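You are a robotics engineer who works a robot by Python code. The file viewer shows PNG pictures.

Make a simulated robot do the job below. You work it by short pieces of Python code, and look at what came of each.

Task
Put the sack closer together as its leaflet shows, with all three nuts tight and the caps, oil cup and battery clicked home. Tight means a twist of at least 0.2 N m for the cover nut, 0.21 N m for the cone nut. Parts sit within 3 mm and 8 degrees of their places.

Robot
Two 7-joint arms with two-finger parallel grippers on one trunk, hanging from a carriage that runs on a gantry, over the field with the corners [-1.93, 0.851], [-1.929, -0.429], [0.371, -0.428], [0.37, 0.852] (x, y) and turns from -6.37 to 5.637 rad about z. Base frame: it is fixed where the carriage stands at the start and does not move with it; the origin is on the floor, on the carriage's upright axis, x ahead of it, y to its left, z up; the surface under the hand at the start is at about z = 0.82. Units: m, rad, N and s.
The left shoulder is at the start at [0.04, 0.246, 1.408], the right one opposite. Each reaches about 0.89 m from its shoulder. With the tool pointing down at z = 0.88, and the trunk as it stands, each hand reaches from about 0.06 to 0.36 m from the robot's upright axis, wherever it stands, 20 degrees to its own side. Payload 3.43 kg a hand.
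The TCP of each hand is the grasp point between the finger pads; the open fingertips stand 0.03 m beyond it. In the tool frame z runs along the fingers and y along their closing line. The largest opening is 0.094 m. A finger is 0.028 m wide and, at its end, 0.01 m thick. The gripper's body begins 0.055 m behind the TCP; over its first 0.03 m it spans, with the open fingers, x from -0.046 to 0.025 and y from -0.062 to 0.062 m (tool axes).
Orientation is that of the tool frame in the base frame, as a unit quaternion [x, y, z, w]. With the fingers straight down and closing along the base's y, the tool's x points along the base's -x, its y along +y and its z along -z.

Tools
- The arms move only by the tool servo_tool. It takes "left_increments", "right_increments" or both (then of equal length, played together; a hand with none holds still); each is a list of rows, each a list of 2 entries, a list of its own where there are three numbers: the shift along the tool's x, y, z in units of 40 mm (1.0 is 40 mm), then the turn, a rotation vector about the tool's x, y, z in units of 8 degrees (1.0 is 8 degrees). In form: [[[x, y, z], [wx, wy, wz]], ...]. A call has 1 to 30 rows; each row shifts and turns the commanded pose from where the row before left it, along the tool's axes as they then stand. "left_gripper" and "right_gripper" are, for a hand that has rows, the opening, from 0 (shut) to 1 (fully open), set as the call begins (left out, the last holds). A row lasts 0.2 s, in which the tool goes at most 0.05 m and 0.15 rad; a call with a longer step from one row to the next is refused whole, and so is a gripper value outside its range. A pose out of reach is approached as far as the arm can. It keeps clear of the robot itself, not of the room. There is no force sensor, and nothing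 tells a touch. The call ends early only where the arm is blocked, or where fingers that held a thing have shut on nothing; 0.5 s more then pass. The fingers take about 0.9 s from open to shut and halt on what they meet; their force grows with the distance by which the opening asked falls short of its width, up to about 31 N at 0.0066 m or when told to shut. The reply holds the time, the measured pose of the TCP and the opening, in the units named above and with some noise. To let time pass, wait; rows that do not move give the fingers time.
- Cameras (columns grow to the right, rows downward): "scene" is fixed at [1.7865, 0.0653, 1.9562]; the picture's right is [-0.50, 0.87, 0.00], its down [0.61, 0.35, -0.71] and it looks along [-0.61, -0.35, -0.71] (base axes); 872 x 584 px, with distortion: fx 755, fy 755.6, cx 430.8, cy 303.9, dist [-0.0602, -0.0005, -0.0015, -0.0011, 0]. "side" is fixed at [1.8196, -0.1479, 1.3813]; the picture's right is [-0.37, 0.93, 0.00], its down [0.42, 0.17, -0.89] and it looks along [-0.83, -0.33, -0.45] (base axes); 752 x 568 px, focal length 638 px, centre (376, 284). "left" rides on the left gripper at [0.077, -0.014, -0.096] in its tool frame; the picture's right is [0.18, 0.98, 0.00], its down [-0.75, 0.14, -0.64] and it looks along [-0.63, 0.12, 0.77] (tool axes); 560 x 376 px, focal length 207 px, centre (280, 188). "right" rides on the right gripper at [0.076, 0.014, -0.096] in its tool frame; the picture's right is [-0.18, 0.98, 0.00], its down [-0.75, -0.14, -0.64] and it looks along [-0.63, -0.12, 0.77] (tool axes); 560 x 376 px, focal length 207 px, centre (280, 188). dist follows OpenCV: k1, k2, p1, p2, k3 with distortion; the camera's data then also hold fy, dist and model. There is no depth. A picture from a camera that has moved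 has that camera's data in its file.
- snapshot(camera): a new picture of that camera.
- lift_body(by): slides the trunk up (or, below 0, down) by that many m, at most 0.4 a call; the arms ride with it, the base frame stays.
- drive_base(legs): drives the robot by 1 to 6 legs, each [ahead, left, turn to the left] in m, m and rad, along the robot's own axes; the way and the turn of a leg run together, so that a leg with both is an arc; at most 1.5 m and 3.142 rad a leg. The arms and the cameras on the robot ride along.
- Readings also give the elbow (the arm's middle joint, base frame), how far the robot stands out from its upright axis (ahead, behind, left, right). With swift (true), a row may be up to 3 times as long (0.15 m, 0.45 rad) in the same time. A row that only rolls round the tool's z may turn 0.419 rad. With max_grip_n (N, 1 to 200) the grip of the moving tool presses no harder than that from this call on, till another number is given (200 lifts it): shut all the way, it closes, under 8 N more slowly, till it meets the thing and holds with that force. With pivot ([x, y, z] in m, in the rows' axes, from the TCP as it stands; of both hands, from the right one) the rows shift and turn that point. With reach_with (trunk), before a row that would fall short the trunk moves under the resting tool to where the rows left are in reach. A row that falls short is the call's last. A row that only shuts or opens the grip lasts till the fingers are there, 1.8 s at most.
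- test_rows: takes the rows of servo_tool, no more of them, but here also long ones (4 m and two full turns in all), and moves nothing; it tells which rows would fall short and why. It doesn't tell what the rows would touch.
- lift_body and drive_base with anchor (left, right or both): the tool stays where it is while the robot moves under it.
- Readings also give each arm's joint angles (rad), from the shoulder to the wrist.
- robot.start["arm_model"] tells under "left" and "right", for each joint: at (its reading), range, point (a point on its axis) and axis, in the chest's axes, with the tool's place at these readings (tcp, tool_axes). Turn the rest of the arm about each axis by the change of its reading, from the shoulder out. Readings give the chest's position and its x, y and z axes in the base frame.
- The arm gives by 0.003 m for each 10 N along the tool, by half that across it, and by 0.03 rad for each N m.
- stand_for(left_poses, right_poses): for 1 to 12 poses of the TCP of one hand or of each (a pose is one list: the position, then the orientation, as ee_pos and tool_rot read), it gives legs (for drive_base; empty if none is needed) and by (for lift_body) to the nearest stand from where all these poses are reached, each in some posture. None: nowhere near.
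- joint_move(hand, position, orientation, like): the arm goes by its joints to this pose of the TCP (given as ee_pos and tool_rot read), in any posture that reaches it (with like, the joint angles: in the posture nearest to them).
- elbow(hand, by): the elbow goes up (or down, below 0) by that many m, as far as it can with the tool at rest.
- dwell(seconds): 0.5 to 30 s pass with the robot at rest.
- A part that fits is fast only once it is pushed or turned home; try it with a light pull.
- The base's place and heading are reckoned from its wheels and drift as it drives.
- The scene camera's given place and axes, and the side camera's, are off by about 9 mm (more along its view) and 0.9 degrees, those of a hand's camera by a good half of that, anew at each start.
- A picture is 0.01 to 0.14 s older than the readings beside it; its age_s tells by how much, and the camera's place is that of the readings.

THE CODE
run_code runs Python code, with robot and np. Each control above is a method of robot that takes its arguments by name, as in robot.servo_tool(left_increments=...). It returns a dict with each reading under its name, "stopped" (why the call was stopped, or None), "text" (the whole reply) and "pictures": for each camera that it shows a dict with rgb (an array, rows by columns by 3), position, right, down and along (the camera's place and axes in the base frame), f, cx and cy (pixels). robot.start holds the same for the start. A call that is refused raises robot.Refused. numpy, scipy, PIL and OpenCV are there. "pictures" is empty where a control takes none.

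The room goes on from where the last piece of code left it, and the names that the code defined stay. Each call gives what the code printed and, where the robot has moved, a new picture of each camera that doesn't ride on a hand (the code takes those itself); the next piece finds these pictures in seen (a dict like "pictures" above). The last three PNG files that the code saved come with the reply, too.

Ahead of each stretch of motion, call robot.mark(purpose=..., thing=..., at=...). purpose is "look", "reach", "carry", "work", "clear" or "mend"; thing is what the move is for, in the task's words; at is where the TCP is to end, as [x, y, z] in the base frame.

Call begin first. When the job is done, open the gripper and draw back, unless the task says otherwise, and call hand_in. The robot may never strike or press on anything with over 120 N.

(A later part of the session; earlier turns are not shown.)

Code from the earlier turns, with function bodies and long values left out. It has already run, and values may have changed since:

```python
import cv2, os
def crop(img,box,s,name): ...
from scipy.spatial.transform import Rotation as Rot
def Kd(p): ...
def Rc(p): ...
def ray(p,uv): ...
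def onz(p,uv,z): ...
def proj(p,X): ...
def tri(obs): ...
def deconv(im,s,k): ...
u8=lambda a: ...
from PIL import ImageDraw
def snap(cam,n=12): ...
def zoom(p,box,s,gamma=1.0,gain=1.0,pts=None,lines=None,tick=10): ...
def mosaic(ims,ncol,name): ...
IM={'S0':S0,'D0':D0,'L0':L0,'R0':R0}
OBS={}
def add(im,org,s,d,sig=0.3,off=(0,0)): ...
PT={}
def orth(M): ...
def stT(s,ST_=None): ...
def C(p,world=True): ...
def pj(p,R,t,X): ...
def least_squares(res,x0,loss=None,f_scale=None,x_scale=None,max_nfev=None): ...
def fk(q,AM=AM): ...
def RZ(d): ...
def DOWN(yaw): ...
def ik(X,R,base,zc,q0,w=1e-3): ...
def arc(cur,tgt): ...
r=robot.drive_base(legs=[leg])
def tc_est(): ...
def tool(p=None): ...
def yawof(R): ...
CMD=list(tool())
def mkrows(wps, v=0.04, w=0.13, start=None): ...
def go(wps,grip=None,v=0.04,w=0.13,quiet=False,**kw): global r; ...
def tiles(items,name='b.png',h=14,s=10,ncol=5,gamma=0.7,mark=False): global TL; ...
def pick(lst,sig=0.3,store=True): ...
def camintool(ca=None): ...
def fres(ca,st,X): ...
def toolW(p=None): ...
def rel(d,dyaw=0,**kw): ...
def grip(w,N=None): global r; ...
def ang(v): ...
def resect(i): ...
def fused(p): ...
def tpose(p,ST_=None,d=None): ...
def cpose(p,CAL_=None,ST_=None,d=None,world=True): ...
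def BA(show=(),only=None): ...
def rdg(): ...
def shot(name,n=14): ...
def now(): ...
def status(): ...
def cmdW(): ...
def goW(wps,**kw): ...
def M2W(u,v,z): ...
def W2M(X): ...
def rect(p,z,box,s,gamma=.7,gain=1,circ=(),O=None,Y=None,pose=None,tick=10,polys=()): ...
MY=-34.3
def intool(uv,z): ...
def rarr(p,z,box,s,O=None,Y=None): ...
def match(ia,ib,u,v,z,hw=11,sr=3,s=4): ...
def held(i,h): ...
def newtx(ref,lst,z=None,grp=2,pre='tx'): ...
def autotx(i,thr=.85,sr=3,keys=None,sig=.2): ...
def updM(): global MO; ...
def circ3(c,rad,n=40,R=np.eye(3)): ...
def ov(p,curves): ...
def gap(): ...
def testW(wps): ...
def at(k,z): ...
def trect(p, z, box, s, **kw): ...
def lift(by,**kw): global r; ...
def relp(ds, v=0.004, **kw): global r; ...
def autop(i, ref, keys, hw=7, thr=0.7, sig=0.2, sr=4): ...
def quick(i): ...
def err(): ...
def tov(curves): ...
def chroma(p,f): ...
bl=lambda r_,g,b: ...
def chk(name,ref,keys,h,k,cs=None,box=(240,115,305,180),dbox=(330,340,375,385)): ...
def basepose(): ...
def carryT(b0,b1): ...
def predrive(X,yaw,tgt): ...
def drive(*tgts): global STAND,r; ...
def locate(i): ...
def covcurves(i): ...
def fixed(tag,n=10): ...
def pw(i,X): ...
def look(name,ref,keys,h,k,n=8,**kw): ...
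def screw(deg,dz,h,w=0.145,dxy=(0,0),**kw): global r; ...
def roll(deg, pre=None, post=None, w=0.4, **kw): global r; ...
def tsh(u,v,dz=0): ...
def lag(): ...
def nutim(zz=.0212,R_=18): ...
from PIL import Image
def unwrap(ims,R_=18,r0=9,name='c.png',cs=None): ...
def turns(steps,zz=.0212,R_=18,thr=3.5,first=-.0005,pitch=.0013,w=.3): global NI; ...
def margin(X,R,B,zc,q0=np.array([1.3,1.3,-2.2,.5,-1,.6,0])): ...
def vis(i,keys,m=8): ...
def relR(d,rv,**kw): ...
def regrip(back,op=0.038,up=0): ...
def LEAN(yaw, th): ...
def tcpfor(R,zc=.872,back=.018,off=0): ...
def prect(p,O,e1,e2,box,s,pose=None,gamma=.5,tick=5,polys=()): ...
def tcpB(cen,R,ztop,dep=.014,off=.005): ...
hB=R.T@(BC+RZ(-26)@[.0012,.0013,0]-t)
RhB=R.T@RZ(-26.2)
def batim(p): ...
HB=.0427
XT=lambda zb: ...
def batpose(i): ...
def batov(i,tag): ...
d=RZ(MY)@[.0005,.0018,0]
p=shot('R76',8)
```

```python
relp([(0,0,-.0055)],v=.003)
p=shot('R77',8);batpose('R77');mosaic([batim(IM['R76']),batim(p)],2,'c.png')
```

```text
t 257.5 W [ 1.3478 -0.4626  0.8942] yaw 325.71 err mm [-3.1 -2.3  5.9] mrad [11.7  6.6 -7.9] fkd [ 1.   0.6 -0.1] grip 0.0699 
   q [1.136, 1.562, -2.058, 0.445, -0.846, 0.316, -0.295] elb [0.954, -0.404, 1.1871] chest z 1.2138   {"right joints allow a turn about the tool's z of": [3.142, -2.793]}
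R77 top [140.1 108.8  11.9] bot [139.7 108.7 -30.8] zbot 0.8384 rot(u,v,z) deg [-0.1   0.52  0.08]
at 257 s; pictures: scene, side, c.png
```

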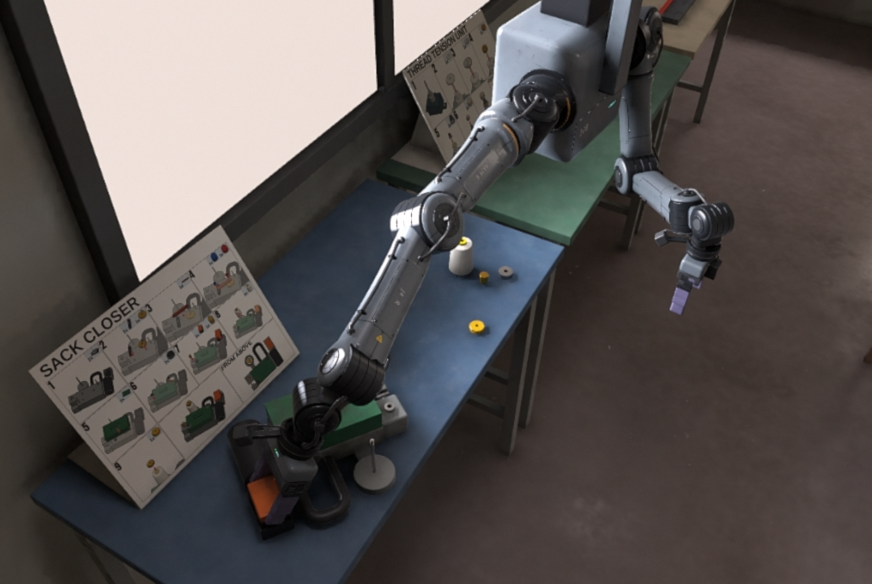

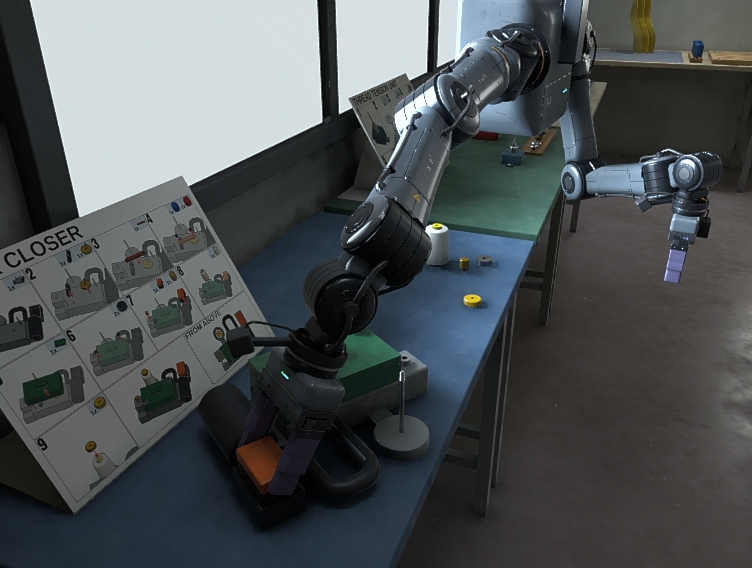

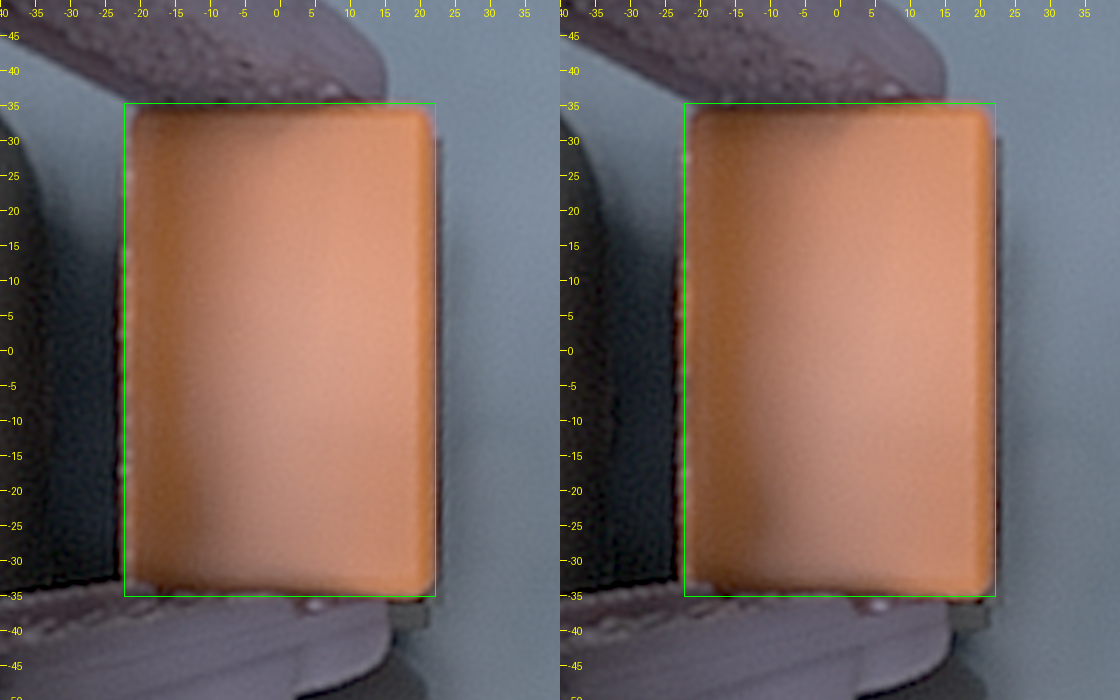

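```python
fixed('b3')
relp([(0,0,.0113)],v=.004)
p=shot('R78',8);batpose('R78');fixed('b4')
def shift(a,b,box):
    x0,y0,x1,y1=box;g=lambda i:cv2.GaussianBlur(IM[i]['f32'][y0:y1,x0:x1].mean(2).astype('f4'),(0,0),.8)
    cc,Wm=cv2.findTransformECC(g(a),g(b),np.eye(2,3,dtype='f4'),cv2.MOTION_TRANSLATION);return Wm[:,2].round(2),round(cc,3)
print('battery in side',shift('Db3','Db4',(232,452,266,496)),'tray',shift('Db3','Db4',(250,512,310,535)),'hand',shift('Db3','Db4',(270,350,345,410)))
print('tray vs start',shift('Dn2','Db4',(250,512,310,535)),shift('Dn2','Db4',(360,360,440,470)))
mosaic([zoom(IM[i],(215,420,325,535),6,.45) for i in('Db3','Db4')],2,'a.png')
```

```text
t 258.6 W [ 1.3477 -0.4619  0.8969] yaw 325.79 err mm [-3.2 -1.7 -2.7] mrad [ 7.9  3.6 -7.2] fkd [ 1.  -0.6  1.2] grip 0.0698 
   q [1.145, 1.562, -2.04, 0.436, -0.862, 0.298, -0.319] elb [0.9538, -0.4027, 1.1867] chest z 1.2145   {"right joints allow a turn about the tool's z of": [3.316, -2.618]}
R78 top [139.7 109.3  14.7] bot [139.5 109.1 -28. ] zbot 0.8412 rot(u,v,z) deg [-0.19  0.25  0.12]
battery in side (array([ 0.03, -1.36], dtype=float32), 0.994) tray (array([-0.06,  0.02], dtype=float32), 0.999) hand (array([ 0.71, -1.19], dtype=float32), 0.988)
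tray vs start (array([2.36, 0.31], dtype=float32), 0.97) (array([0.2 , 0.16], dtype=float32), 0.942)
at 259 s; pictures: scene, side, a.png
```

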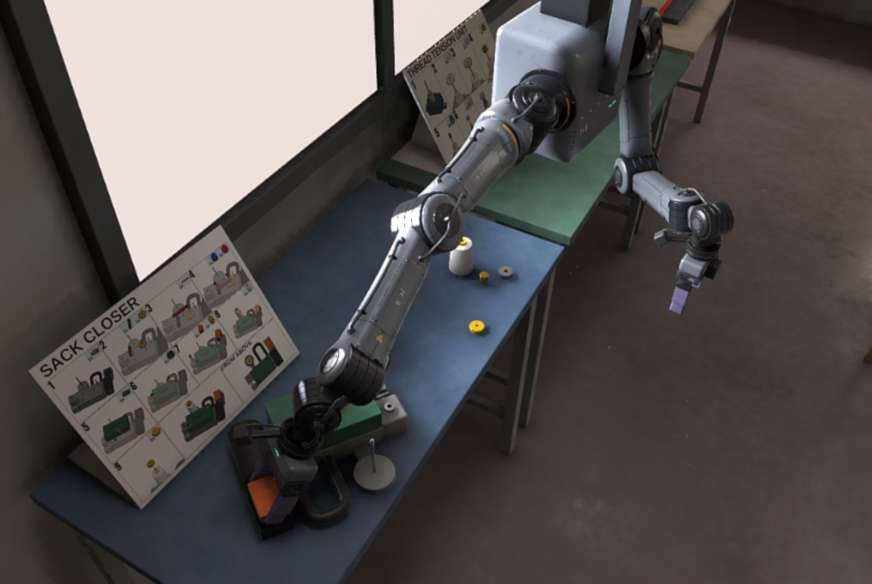

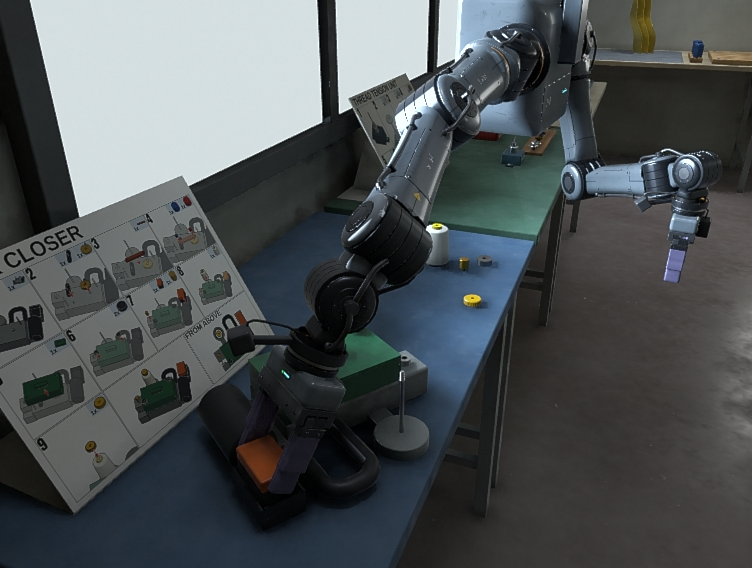

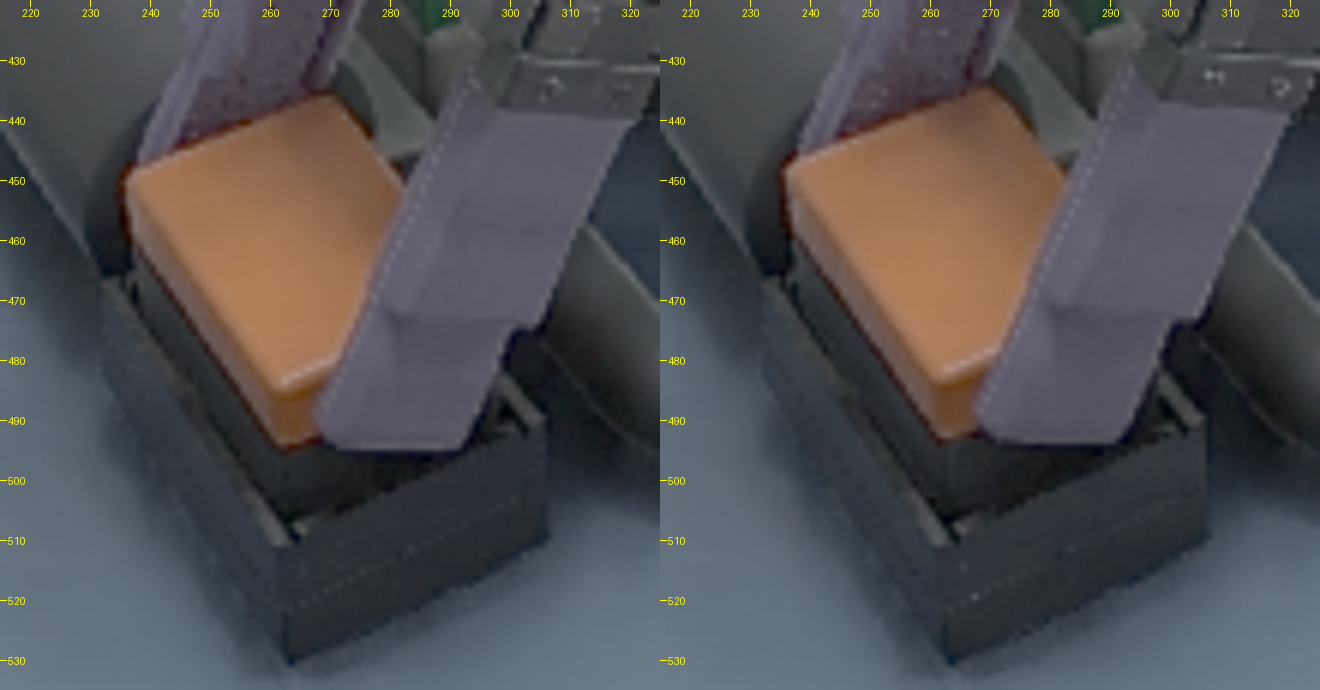

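```python
t,R=tpose(IM['R77'])
ims=[prect(IM[c+'b3'],t+R[:,1]*-.052,-R[:,0],-R[:,2],(-50,-45,75,125),5.5,gamma=.4,tick=10) for c in 'DS']
mosaic(ims,2,'a.png')
for k,P in (('nut edge',M2W(84,40,.922)),('nut edge2',M2W(72,49,.922)),('c3',PT['c3']),('motor top',M2W(133,56,.886)),('motor',M2W(115,56,.880))):
    print(k,(R.T@(P-t)*1e3).round(1))
print(W2M(PT['stud2']),W2M(t))
```

```text
nut edge [-25.4  69.  -46.2]
nut edge2 [-35.9  60.  -52.1]
c3 [-28.   53.8 -32.6]
motor top [-0.4 53.   9.2]
motor [-19.   53.    5.6]
[72.2139 36.1076 51.4163] [128.8502 108.9947  24.9776]
at 259 s; pictures: a.png
```

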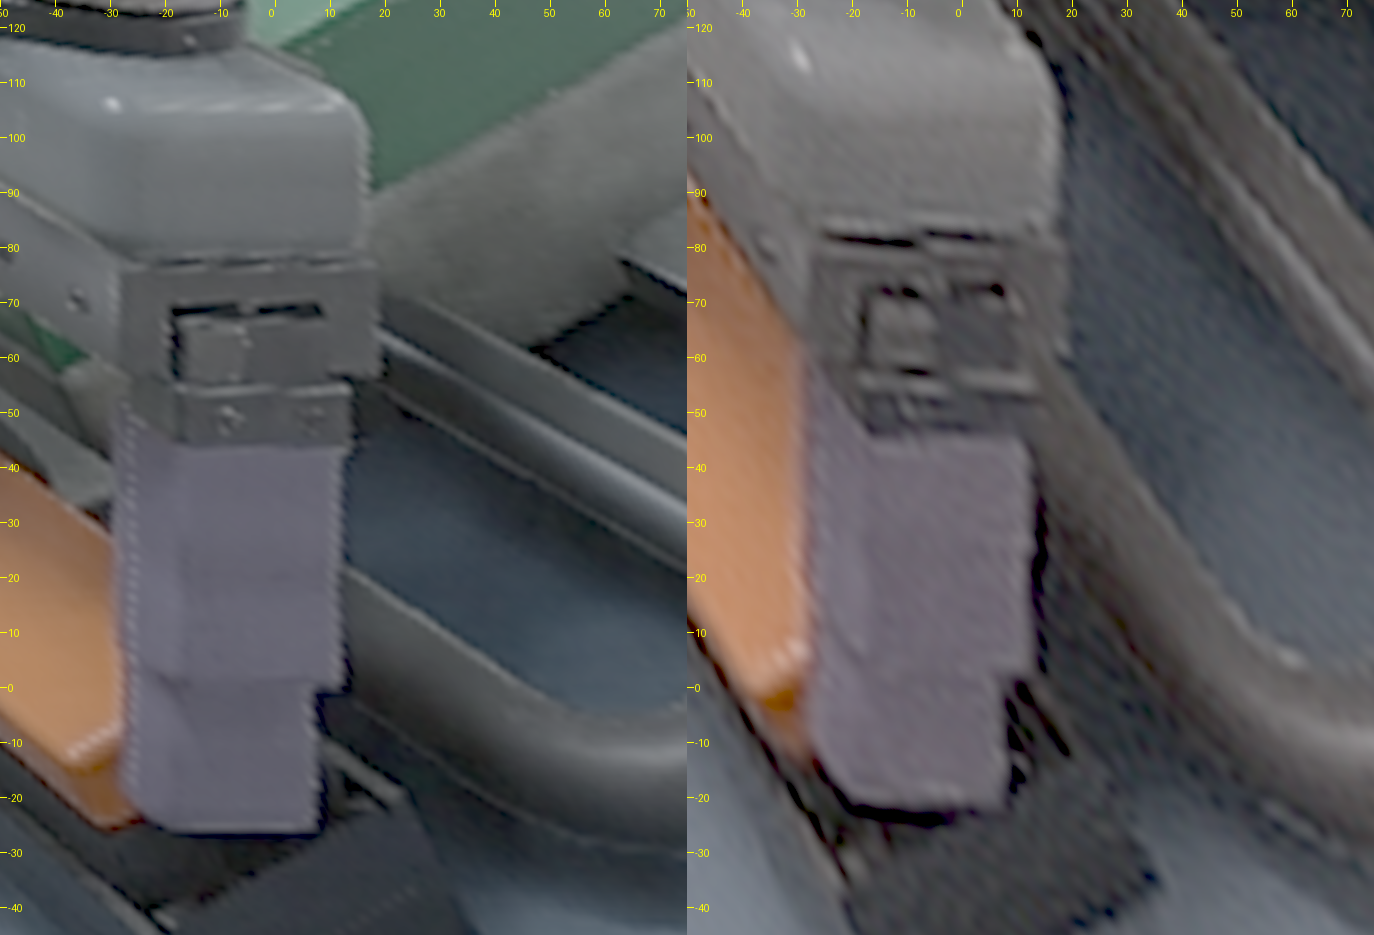

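```python
relp([(0,0,.014)],v=.008)
d=RZ(MY)@[.0003,-.0004,0]
relp([(d[0],d[1],-.014),(0,0,-.016)],v=.004)
p=shot('R79',8);batpose('R79');fixed('b5')
print('battery in side',shift('Db3','Db5',(232,452,266,496)),'tray',shift('Db3','Db5',(250,512,310,535)),'finger',shift('Db3','Db5',(280,440,325,490)))
mosaic([batim(IM['R77']),batim(p)],2,'c.png')
```

```text
t 259.6 W [ 1.3475 -0.4628  0.9106] yaw 325.78 err mm [-3.3 -2.5 -2.9] mrad [ 8.4  3.3 -7.1] fkd [0.2 0.4 1.6] grip 0.0698 
   q [1.206, 1.581, -1.97, 0.419, -0.937, 0.225, -0.424] elb [0.96, -0.4065, 1.1943] chest z 1.2145   {"right joints allow a turn about the tool's z of": [3.316, -2.618]}
t 262.0 W [ 1.3476 -0.4627  0.8943] yaw 325.54 err mm [-3.2 -1.9 10.7] mrad [ 14.3  10.3 -10.9] fkd [ 0.9  0.9 -0.2] grip 0.0698 
   q [1.112, 1.557, -2.051, 0.438, -0.84, 0.333, -0.284] elb [0.9558, -0.4022, 1.1851] chest z 1.2141   {"right joints allow a turn about the tool's z of": [3.142, -2.793]}
R79 top [140.  108.6  12. ] bot [139.4 108.5 -30.7] zbot 0.8385 rot(u,v,z) deg [-0.1   0.78 -0.08]
battery in side (array([-0.04,  0.01], dtype=float32), 1.0) tray (array([-0.03, -0.  ], dtype=float32), 1.0) finger (array([-0.15,  0.04], dtype=float32), 0.998)
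at 262 s; pictures: scene, side, c.png
```

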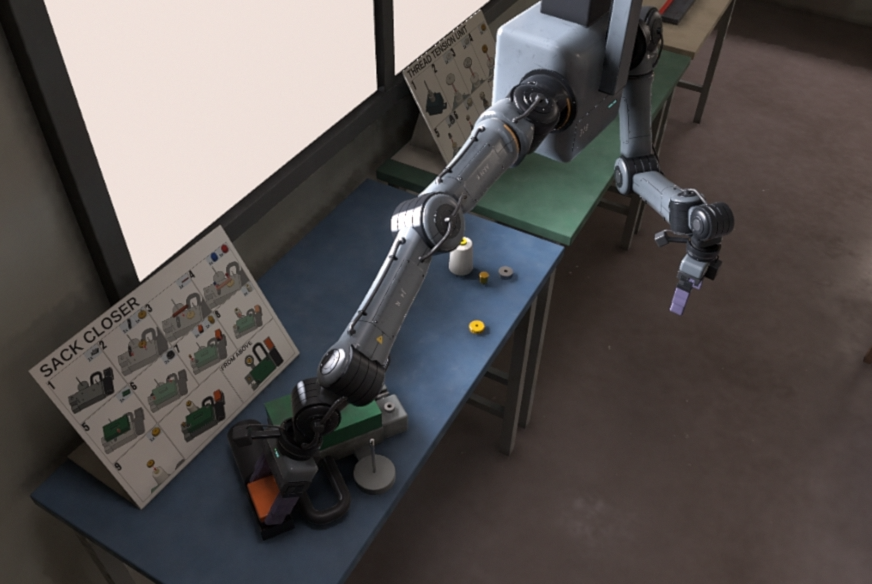

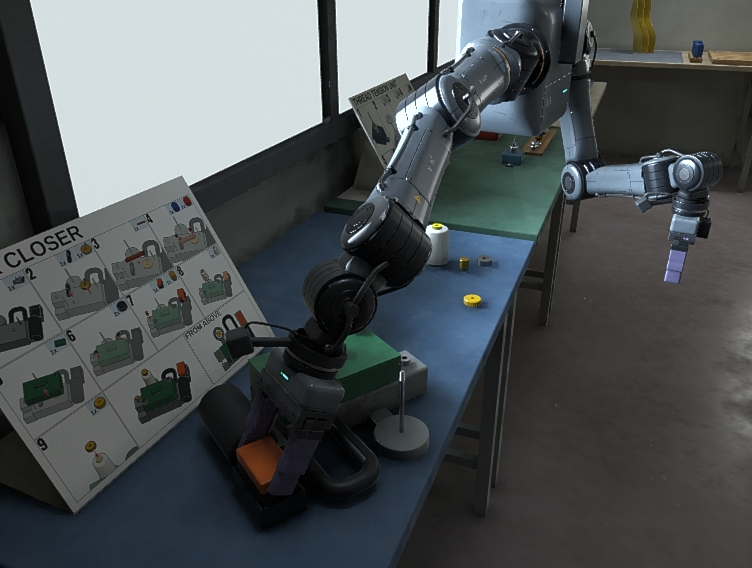

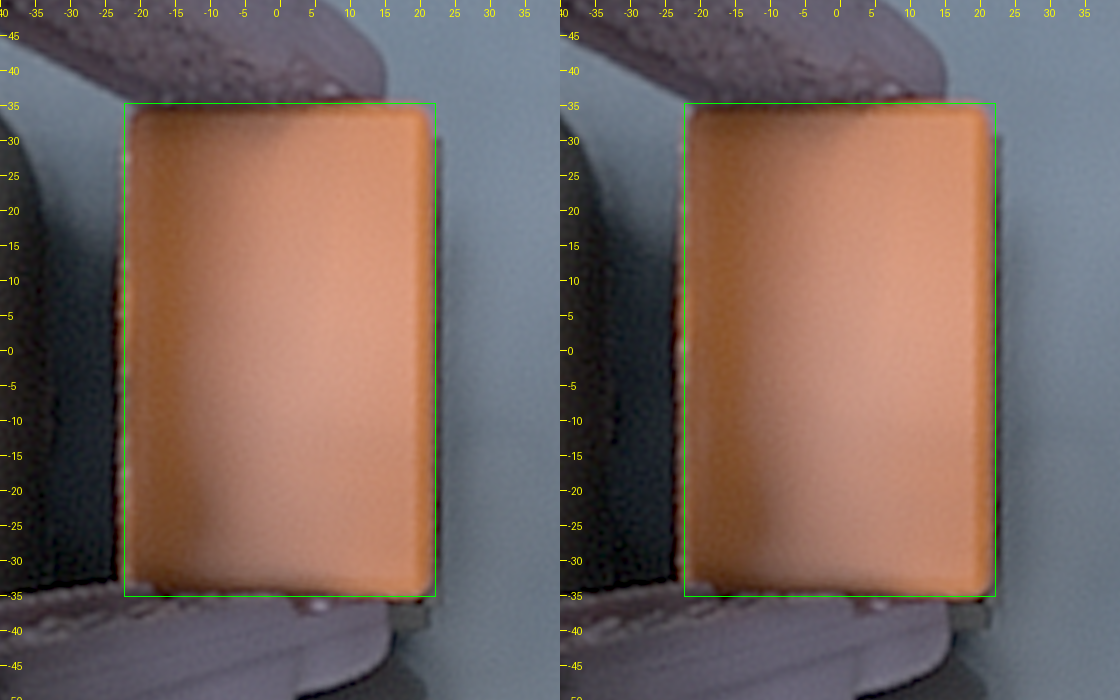

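```python
relp([(0,0,-.0055)],v=.003)
p=shot('R80',8);batpose('R80');fixed('b6')
print('battery in side',shift('Db3','Db6',(232,452,266,496)),'tray',shift('Db3','Db6',(250,512,310,535)),'finger',shift('Db3','Db6',(280,440,325,490)))
if not r['stopped']:
    relp([(0,0,.0191+.003)],v=.006)
    p=shot('R81',8);batpose('R81');fixed('b7')
    print('battery in side',shift('Db6','Db7',(232,452,266,496)),'tray',shift('Db6','Db7',(250,512,310,535)),'finger',shift('Db6','Db7',(280,440,325,490)))
mosaic([batim(IM['R80']),batim(p)],2,'c.png')
```

```text
t 263.0 W [ 1.3478 -0.4632  0.8942] yaw 325.54 err mm [-3.1 -2.4 16.2] mrad [16.8 11.4 -9.9] fkd [-0.1 -0.3  0.4] grip 0.0698 
   q [1.117, 1.562, -2.039, 0.438, -0.85, 0.326, -0.3] elb [0.9562, -0.4019, 1.1881] chest z 1.2131 STOP stopped in row 3 (right hand): the arm was blocked; the commanded pose is now the measured one {"right joints allow a turn about the tool's z of": [3.491, -2.618], 'stopped in row 3 (right hand)': 'the arm was blocked; the commanded pose is now the measured one'}
R80 top [140.4 108.4  11.9] bot [139.7 108.3 -30.8] zbot 0.8384 rot(u,v,z) deg [-0.02  0.9  -0.03]
battery in side (array([-0.22, -0.28], dtype=float32), 0.996) tray (array([-0.26,  0.04], dtype=float32), 0.997) finger (array([-0.46, -0.08], dtype=float32), 0.977)
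at 263 s; pictures: scene, side, c.png
```

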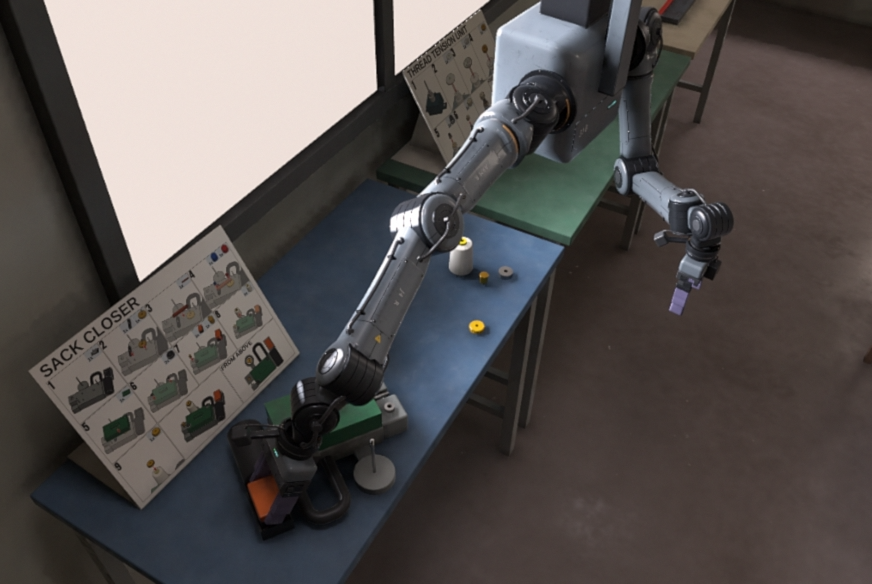

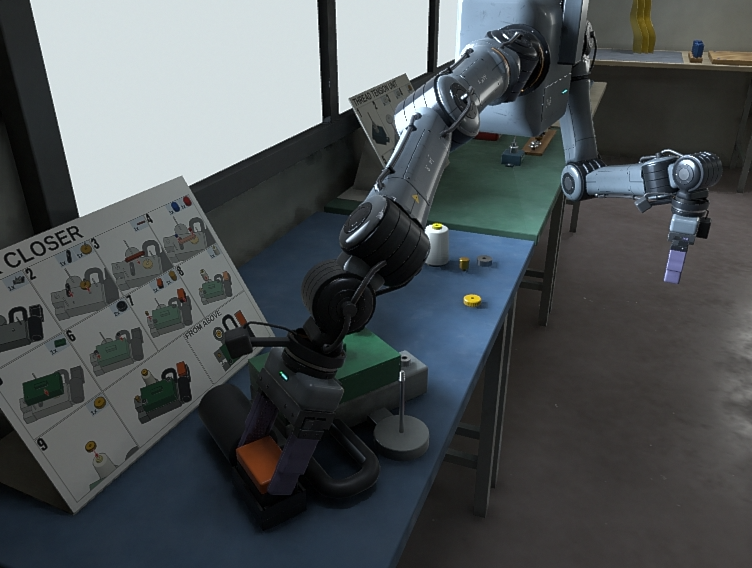

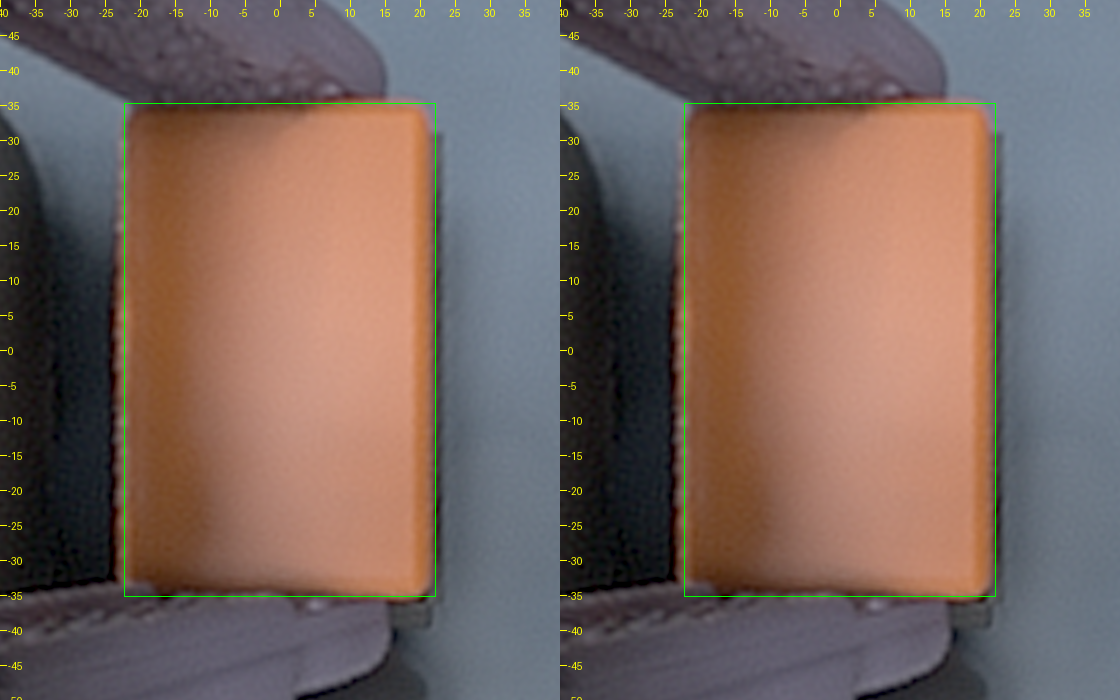

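```python
p=now();CMD[0],CMD[1]=p['fu'][0].copy(),p['fu'][1].copy()
relp([(0,0,.0052)],v=.003)
p=shot('R81',8);batpose('R81');fixed('b7')
print('battery in side',shift('Db6','Db7',(232,452,266,496)),'tray',shift('Db6','Db7',(250,512,310,535)),'finger',shift('Db6','Db7',(280,440,325,490)),'elbow',shift('Db6','Db7',(400,110,480,180)))
print('earlier: elbow b3->b4',shift('Db3','Db4',(400,110,480,180)),'b3->b5',shift('Db3','Db5',(400,110,480,180)),'b3->b6',shift('Db3','Db6',(400,110,480,180)))
mosaic([batim(IM['R80']),batim(p)],2,'c.png')
```

```text
t 264.0 W [ 1.347  -0.4631  0.8966] yaw 325.47 err mm [-0.9  0.1 -2.8] mrad [ 5.8 -1.8  1.9] fkd [0.3 0.2 0.1] grip 0.0699 
   q [1.133, 1.571, -2.021, 0.44, -0.862, 0.311, -0.321] elb [0.9548, -0.4033, 1.1883] chest z 1.2127   {"right joints allow a turn about the tool's z of": [3.316, -2.618]}
R81 top [139.6 108.1  14.3] bot [138.8 108.3 -28.4] zbot 0.8408 rot(u,v,z) deg [0.32 1.01 0.08]
battery in side (array([-0.05, -2.72], dtype=float32), 0.998) tray (array([-0.12, -0.1 ], dtype=float32), 0.999) finger (array([-0.61, -1.89], dtype=float32), 0.984) elbow (array([-1.22, -2.76], dtype=float32), 0.983)
earlier: elbow b3->b4 (array([0.36, 0.12], dtype=float32), 0.994) b3->b5 (array([1.1 , 0.69], dtype=float32), 0.996) b3->b6 (array([-0.43,  0.87], dtype=float32), 0.978)
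at 264 s; pictures: scene, side, c.png
```

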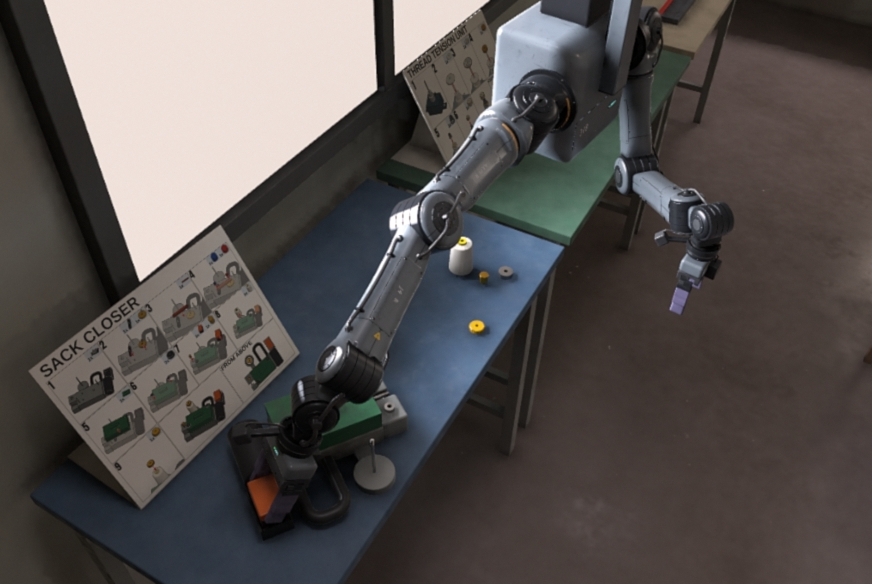

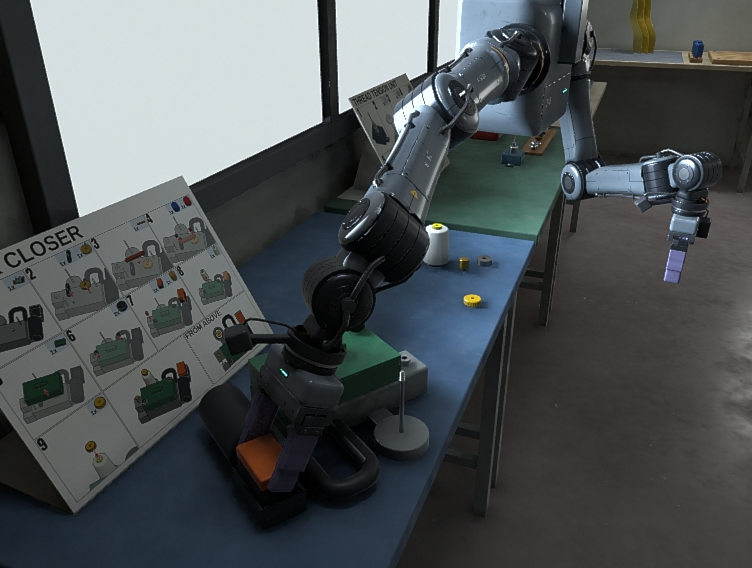

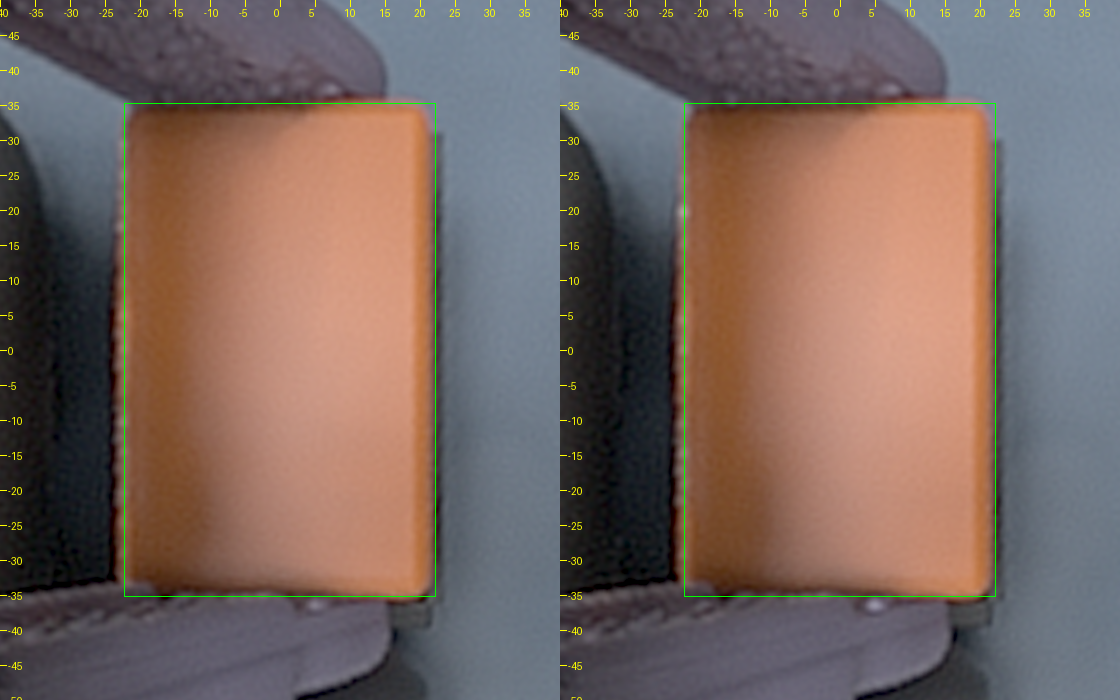

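```python
def enh(i,box,s,lo_=8,hi_=60,pts=()):
    x0,y0,x1,y1=box;a=IM[i]['f32'][y0:y1,x0:x1];a=cv2.resize(a,None,fx=s,fy=s,interpolation=cv2.INTER_CUBIC)
    im=Image.fromarray(u8(255*np.clip((a-lo_)/(hi_-lo_),0,1)**.8));d=ImageDraw.Draw(im)
    for x in range(-(-x0//5)*5,x1,5): d.line([((x-x0)*s,0),((x-x0)*s,6)],fill=(255,255,0));d.text(((x-x0)*s-8,7),str(x),fill=(255,255,0))
    for y in range(-(-y0//5)*5,y1,5): d.line([(0,(y-y0)*s),(6,(y-y0)*s)],fill=(255,255,0));d.text((8,(y-y0)*s-5),str(y),fill=(255,255,0))
    for u,v in pts:
        u,v=(u-x0)*s,(v-y0)*s;d.line([(u-4,v),(u+4,v)],fill=(255,0,255));d.line([(u,v-4),(u,v+4)],fill=(255,0,255))
    return im
bx=(226,408,312,535)
mosaic([enh(i,bx,7,4,45) for i in('Dn2','Db1','Db3')],3,'a.png')
print('b1->b3 top',shift('Db2','Db3',(232,447,266,493)))
for k in('tray_b1','tray_b2','bat1b','bat3b','bat4b'):print(k,PT[k])
```

```text
b1->b3 top (array([0.35, 3.55], dtype=float32), 0.989)
tray_b1 [ 1.4016 -0.4517  0.8212]
tray_b2 [ 1.3562 -0.4213  0.8212]
bat1b [ 0.6928 -0.7006  0.8211]
bat3b [ 0.6841 -0.6207  0.8211]
bat4b [ 0.7229 -0.6383  0.8212]
at 264 s; pictures: a.png
```

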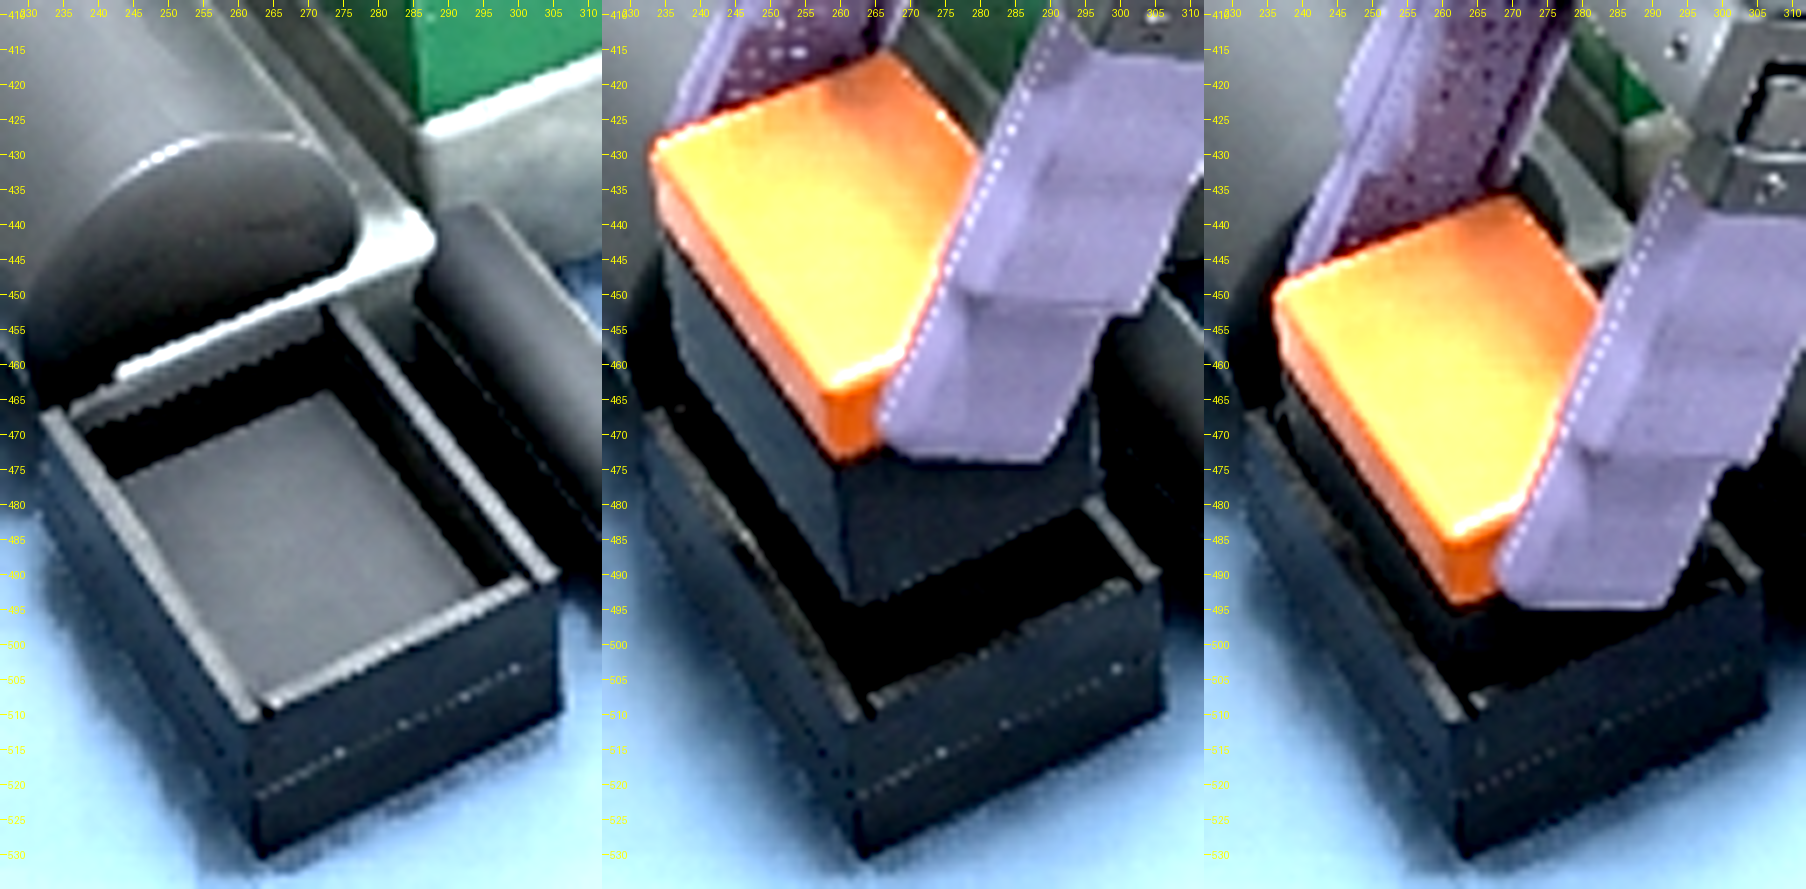

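```python
p=IM['Dn2']
for z in (.834,.836,.838): print(z,pj(p,*cpose(p),M2W(117.3,72.8,z))[0].round(1),pj(p,*cpose(p),M2W(161.7,143,z))[0].round(1),pj(p,*cpose(p),M2W(140,148.6,z))[0].round(1))
for k in list(range(26,51))+list(range(74,82)):
    i='R%d'%k
    if i in IM and 'cmd' in IM[i]:
        p=IM[i];tw,Rw=tpose(p);t,R=p['fu'];print(i,'t',p['rd'].get('clock'),tw.round(4),'yaw %.0f'%yawof(Rw),'err',((t-p['cmd'][0])*1e3).round(1),(Rot.from_matrix(R@p['cmd'][1].T).as_rotvec()*1e3).round(1),p['rd'].get('right_grip_width'))
print(robot.start['text'])
print(robot.start['arm_model']['right'])
```

```text
0.834 [273.6 465. ] [264.9 517.6] [284.7 512.4]
0.836 [273.4 463.8] [264.7 516.3] [284.6 511.1]
0.838 [273.3 462.5] [264.6 515. ] [284.5 509.8]
R26 t 51.3 [ 0.8103 -0.5668  0.8559] yaw 236 err [1.5 0.2 1.9] [ 1.3  0.3 -2.6] 0.0136
R27 t 54.2 [ 1.1421 -0.456   0.9343] yaw 236 err [ 0.9 -0.2  2.3] [ 0.3 -0.4 -3. ] 0.0136
R28 t 55.3 [ 1.1428 -0.4555  0.9233] yaw 236 err [1.2 0.2 1.6] [ 0.7 -0.1 -2.5] 0.0136
R29 t 56.4 [ 1.143  -0.4557  0.9209] yaw 235 err [1.  0.1 8.3] [ 2.1  5.5 -3.3] 0.0137
R30 t 57.3 [ 1.1426 -0.4556  0.9232] yaw 236 err [0.9 0.8 1.2] [ 0.6 -0.3 -0.8] 0.0135
R31 t 58.4 [ 1.1428 -0.4557  0.9199] yaw 235 err [0.7 0.4 8.9] [ 3.1  4.6 -3.7] 0.0137
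R32 t 59.2 [ 1.1431 -0.4558  0.9197] yaw 236 err [ 0.9 -0.3  0.2] [1.1 6.  4.9] 0.0361
R33 t 61.9 [ 0.8051 -0.442   0.8804] yaw 236 err [ 0.7 -0.2  2.2] [ 0.5 -0.8  4. ] 0.0361
R34 t 63.8 [ 0.8052 -0.4435  0.854 ] yaw 236 err [ 1.9 -1.   1.6] [0.3 2.7 3. ] 0.0157
R35 t 66.9 [ 1.2265 -0.4843  0.9343] yaw 210 err [ 2.4 -1.4  1.5] [1.8 3.2 1.1] 0.0157
R36 t 68.1 [ 1.2253 -0.4837  0.922 ] yaw 210 err [ 1.7 -1.2  1.3] [1.8 3.  1.2] 0.0157
R37 t 69.2 [ 1.2262 -0.4836  0.9186] yaw 210 err [ 2.  -0.2  9. ] [ 3.3  5.  -3.8] 0.0159
R38 t 70.2 [ 1.226  -0.4835  0.9196] yaw 210 err [ 1.5 -1.1 -0.4] [ 0.6  1.4 -0.2] 0.0154
R39 t 71.8 [ 1.2252 -0.4834  0.9184] yaw 210 err [ 0.6 -1.1  1.9] [ 1.3  3.5 -1. ] 0.0314
R40 t 78.3 [ 0.9061 -0.6976  0.9866] yaw 317 err [-0.4 -1.1  1.5] [ 4.9 -2.9 -0.8] 0.0314
R41 t 79.7 [ 0.9028 -0.6957  0.8926] yaw 316 err [-0.2 -0.3  1.9] [ 7.2  3.9 -4. ] 0.0394
R42 t 80.4 [ 0.9028 -0.6961  0.8927] yaw 316 err [-0.3 -0.6  2. ] [ 6.5  2.8 -2.5] 0.0176
R43 t 84.6 [ 1.1796 -0.4811  1.0078] yaw 326 err [ 0.8 -0.3  2.9] [ 1.7 -3.4 -0.3] 0.0176
R44 t 85.6 [ 1.1795 -0.4805  0.9607] yaw 326 err [1. 0. 1.] [ 3.  -3.6  0.5] 0.0176
R45 t 86.7 [ 1.179  -0.4796  0.9542] yaw 326 err [ 0.4 -0.2  2.6] [ 1.6 -2.7  4.9] 0.0176
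R46 t 87.8 [ 1.1802 -0.4792  0.9418] yaw 326 err [1.6 0.3 5.1] [ 3.3 -0.4  3.5] 0.0176
R47 t 88.6 [ 1.1802 -0.4791  0.9418] yaw 326 err [1.6 0.2 2.2] [ 3.3 -0.3  4.2] 0.0435
R48 t 95.4 [ 0.5749 -0.4829  0.8929] yaw 25 err [-1.1  0.8  2.2] [ 2.1 -4.6 -2.5] 0.0435
R49 t 97.3 [ 0.5765 -0.4817  0.8551] yaw 25 err [-0.4  1.8  2.9] [ 3.2 -3.8 -4. ] 0.0246
R50 t 103.5 [ 1.0969 -0.4676  0.9796] yaw 105 err [-0.4  1.8  1.4] [ 0.3 -3.6 -4.6] 0.0246
R74 t 253.2 [ 1.3463 -0.4634  0.9219] yaw 326 err [-3.9 -1.6 -3.3] [  8.1   5.  -10.8] 0.0697
R75 t 255.4 [ 1.3474 -0.4621  0.8999] yaw 326 err [-3.5 -1.8 -2.8] [ 8.8  3.1 -8. ] 0.0697
R76 t 256.6 [ 1.3469 -0.4628  0.8947] yaw 326 err [-4.  -2.5  1. ] [ 9.   0.5 -8.3] 0.0697
R77 t 257.5 [ 1.3478 -0.4626  0.8942] yaw 326 err [-3.1 -2.3  5.9] [11.7  6.6 -7.9] 0.0699
R78 t 258.6 [ 1.3477 -0.4619  0.8969] yaw 326 err [-3.2 -1.7 -2.7] [ 7.9  3.6 -7.2] 0.0698
R79 t 262.0 [ 1.3476 -0.4627  0.8943] yaw 326 err [-3.2 -1.9 10.7] [ 14.3  10.3 -10.9] 0.0698
R80 t 263.0 [ 1.3478 -0.4632  0.8942] yaw 326 err [-3.1 -2.4 16.2] [16.8 11.4 -9.9] 0.0698
R81 t 264.0 [ 1.347  -0.4631  0.8966] yaw 325 err [-0.9  0.1 -2.8] [ 5.8 -1.8  1.9] 0.0699
clock: 0.0
left_ee_pos: [0.3896, -0.0457, 1.0176]
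left_tool_rot: [0.0, 1.0, 0.0, 0.0]
left_grip_width: 0.0942
left_joint angles: [0.215, -0.134, -0.726, 1.745, 0.106, -1.995, 0.639]
left_elbow: [0.1359, 0.1808, 1.0883]
right_ee_pos: [0.33, -0.3765, 1.0809]
right_tool_rot: [0.0, 1.0, -0.001, 0.0]
right_grip_width: 0.0941
right_joint angles: [1.271, 1.389, -1.456, 2.225, -1.459, -0.152, 2.396]
right_elbow: [0.1304, -0.5738, 1.3851]
trunk travel left (down, up): [-0.561, 0.22]
robot x, y, heading: [-0.0011, -0.0047, 0.004]
stands out: [0.443, 0.094, 0.311, 0.645]
chest position: [0.0003, -0.0004, 1.4083]
chest axes: [[1.0, 0.0, 0.0], [0.0, 1.0, 0.0], [0.0, 0.0, 1.0]]
{'at': [1.27043, 1.38928, -1.4556, 2.22599, -1.45997, -0.15272, 2.39669], 'range': [[-1.15192, 2.96706], [-0.40143, 2.56563], [-2.56563, 2.56563], [0.03491, 2.51327], [-1.46608, 1.46608], [-2.00713, 2.00713], [-3.00197, 3.00197]], 'point': [[0.04, -0.1732, 0.0], [0.04, -0.2462, 0.0], [0.0575, -0.3462, -0.0054], [0.1287, -0.5738, -0.0237], [0.3387, -0.3849, -0.0594], [0.33, -0.3769, -0.1367], [0.33, -0.3769, -0.1917]], 'axis': [[0.0, -1.0, 0.0], [-0.2958, 0.0, -0.9553], [0.1724, -0.9836, -0.0534], [0.1859, -0.0207, 0.9824], [0.7261, -0.6706, -0.1515], [0.6785, 0.7346, -0.0003], [0.0002, -0.0005, -1.0]], 'slides': [False, False, False, False, False, False, False], 'tcp': [0.33, -0.377, -0.3267], 'tool_axes': [[-1.0, 0.0007, -0.0002], [0.0007, 1.0, -0.0005], [0.0002, -0.0005, -1.0]]}
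at 264 s; pictures: none, as the robot has not moved
```

```python
for k in('barpin','pinB','pinC','crankpin','blue','red','rodB','rodS'):print(k,PT[k].round(4))
for nm in ('hb_','hc','hr','hbl','hcap','hred','hblue','HC','HCAP'):
    if nm in globals(): print(nm,globals()[nm])
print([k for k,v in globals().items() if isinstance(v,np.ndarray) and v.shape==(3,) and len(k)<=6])
mosaic([zoom(IM['R%d'%k],(235,115,315,195),5.5,.6) for k in (26,28,29,30,31,32,34,36,37,38,39)],4,'a.png')
print([i for i in IM])
```

```text
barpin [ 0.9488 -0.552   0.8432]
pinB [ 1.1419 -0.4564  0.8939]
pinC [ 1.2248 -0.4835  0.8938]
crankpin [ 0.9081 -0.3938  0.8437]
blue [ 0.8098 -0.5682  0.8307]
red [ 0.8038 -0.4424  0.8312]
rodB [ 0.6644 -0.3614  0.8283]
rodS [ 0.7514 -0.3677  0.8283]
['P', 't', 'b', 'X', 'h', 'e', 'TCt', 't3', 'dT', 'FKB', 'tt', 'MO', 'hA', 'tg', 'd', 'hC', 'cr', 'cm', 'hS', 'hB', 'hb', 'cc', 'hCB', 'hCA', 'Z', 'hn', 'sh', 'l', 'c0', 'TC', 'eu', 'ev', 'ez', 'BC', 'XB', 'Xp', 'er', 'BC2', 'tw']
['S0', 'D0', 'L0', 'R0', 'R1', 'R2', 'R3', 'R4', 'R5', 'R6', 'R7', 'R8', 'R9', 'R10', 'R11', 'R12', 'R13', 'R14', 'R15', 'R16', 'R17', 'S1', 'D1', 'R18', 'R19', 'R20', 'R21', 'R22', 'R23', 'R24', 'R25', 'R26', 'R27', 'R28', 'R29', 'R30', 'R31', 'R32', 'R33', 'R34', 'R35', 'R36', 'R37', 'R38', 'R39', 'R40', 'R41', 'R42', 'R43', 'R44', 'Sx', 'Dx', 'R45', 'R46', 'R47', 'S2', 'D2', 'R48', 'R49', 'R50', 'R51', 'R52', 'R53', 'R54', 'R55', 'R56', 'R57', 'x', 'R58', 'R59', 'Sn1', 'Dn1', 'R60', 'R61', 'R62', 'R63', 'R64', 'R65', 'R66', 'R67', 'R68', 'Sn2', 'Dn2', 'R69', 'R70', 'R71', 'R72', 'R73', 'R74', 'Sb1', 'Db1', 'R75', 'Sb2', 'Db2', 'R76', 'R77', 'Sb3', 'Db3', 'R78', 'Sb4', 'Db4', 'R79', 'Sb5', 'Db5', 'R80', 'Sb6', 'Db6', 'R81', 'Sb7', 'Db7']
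at 264 s; pictures: a.png
```

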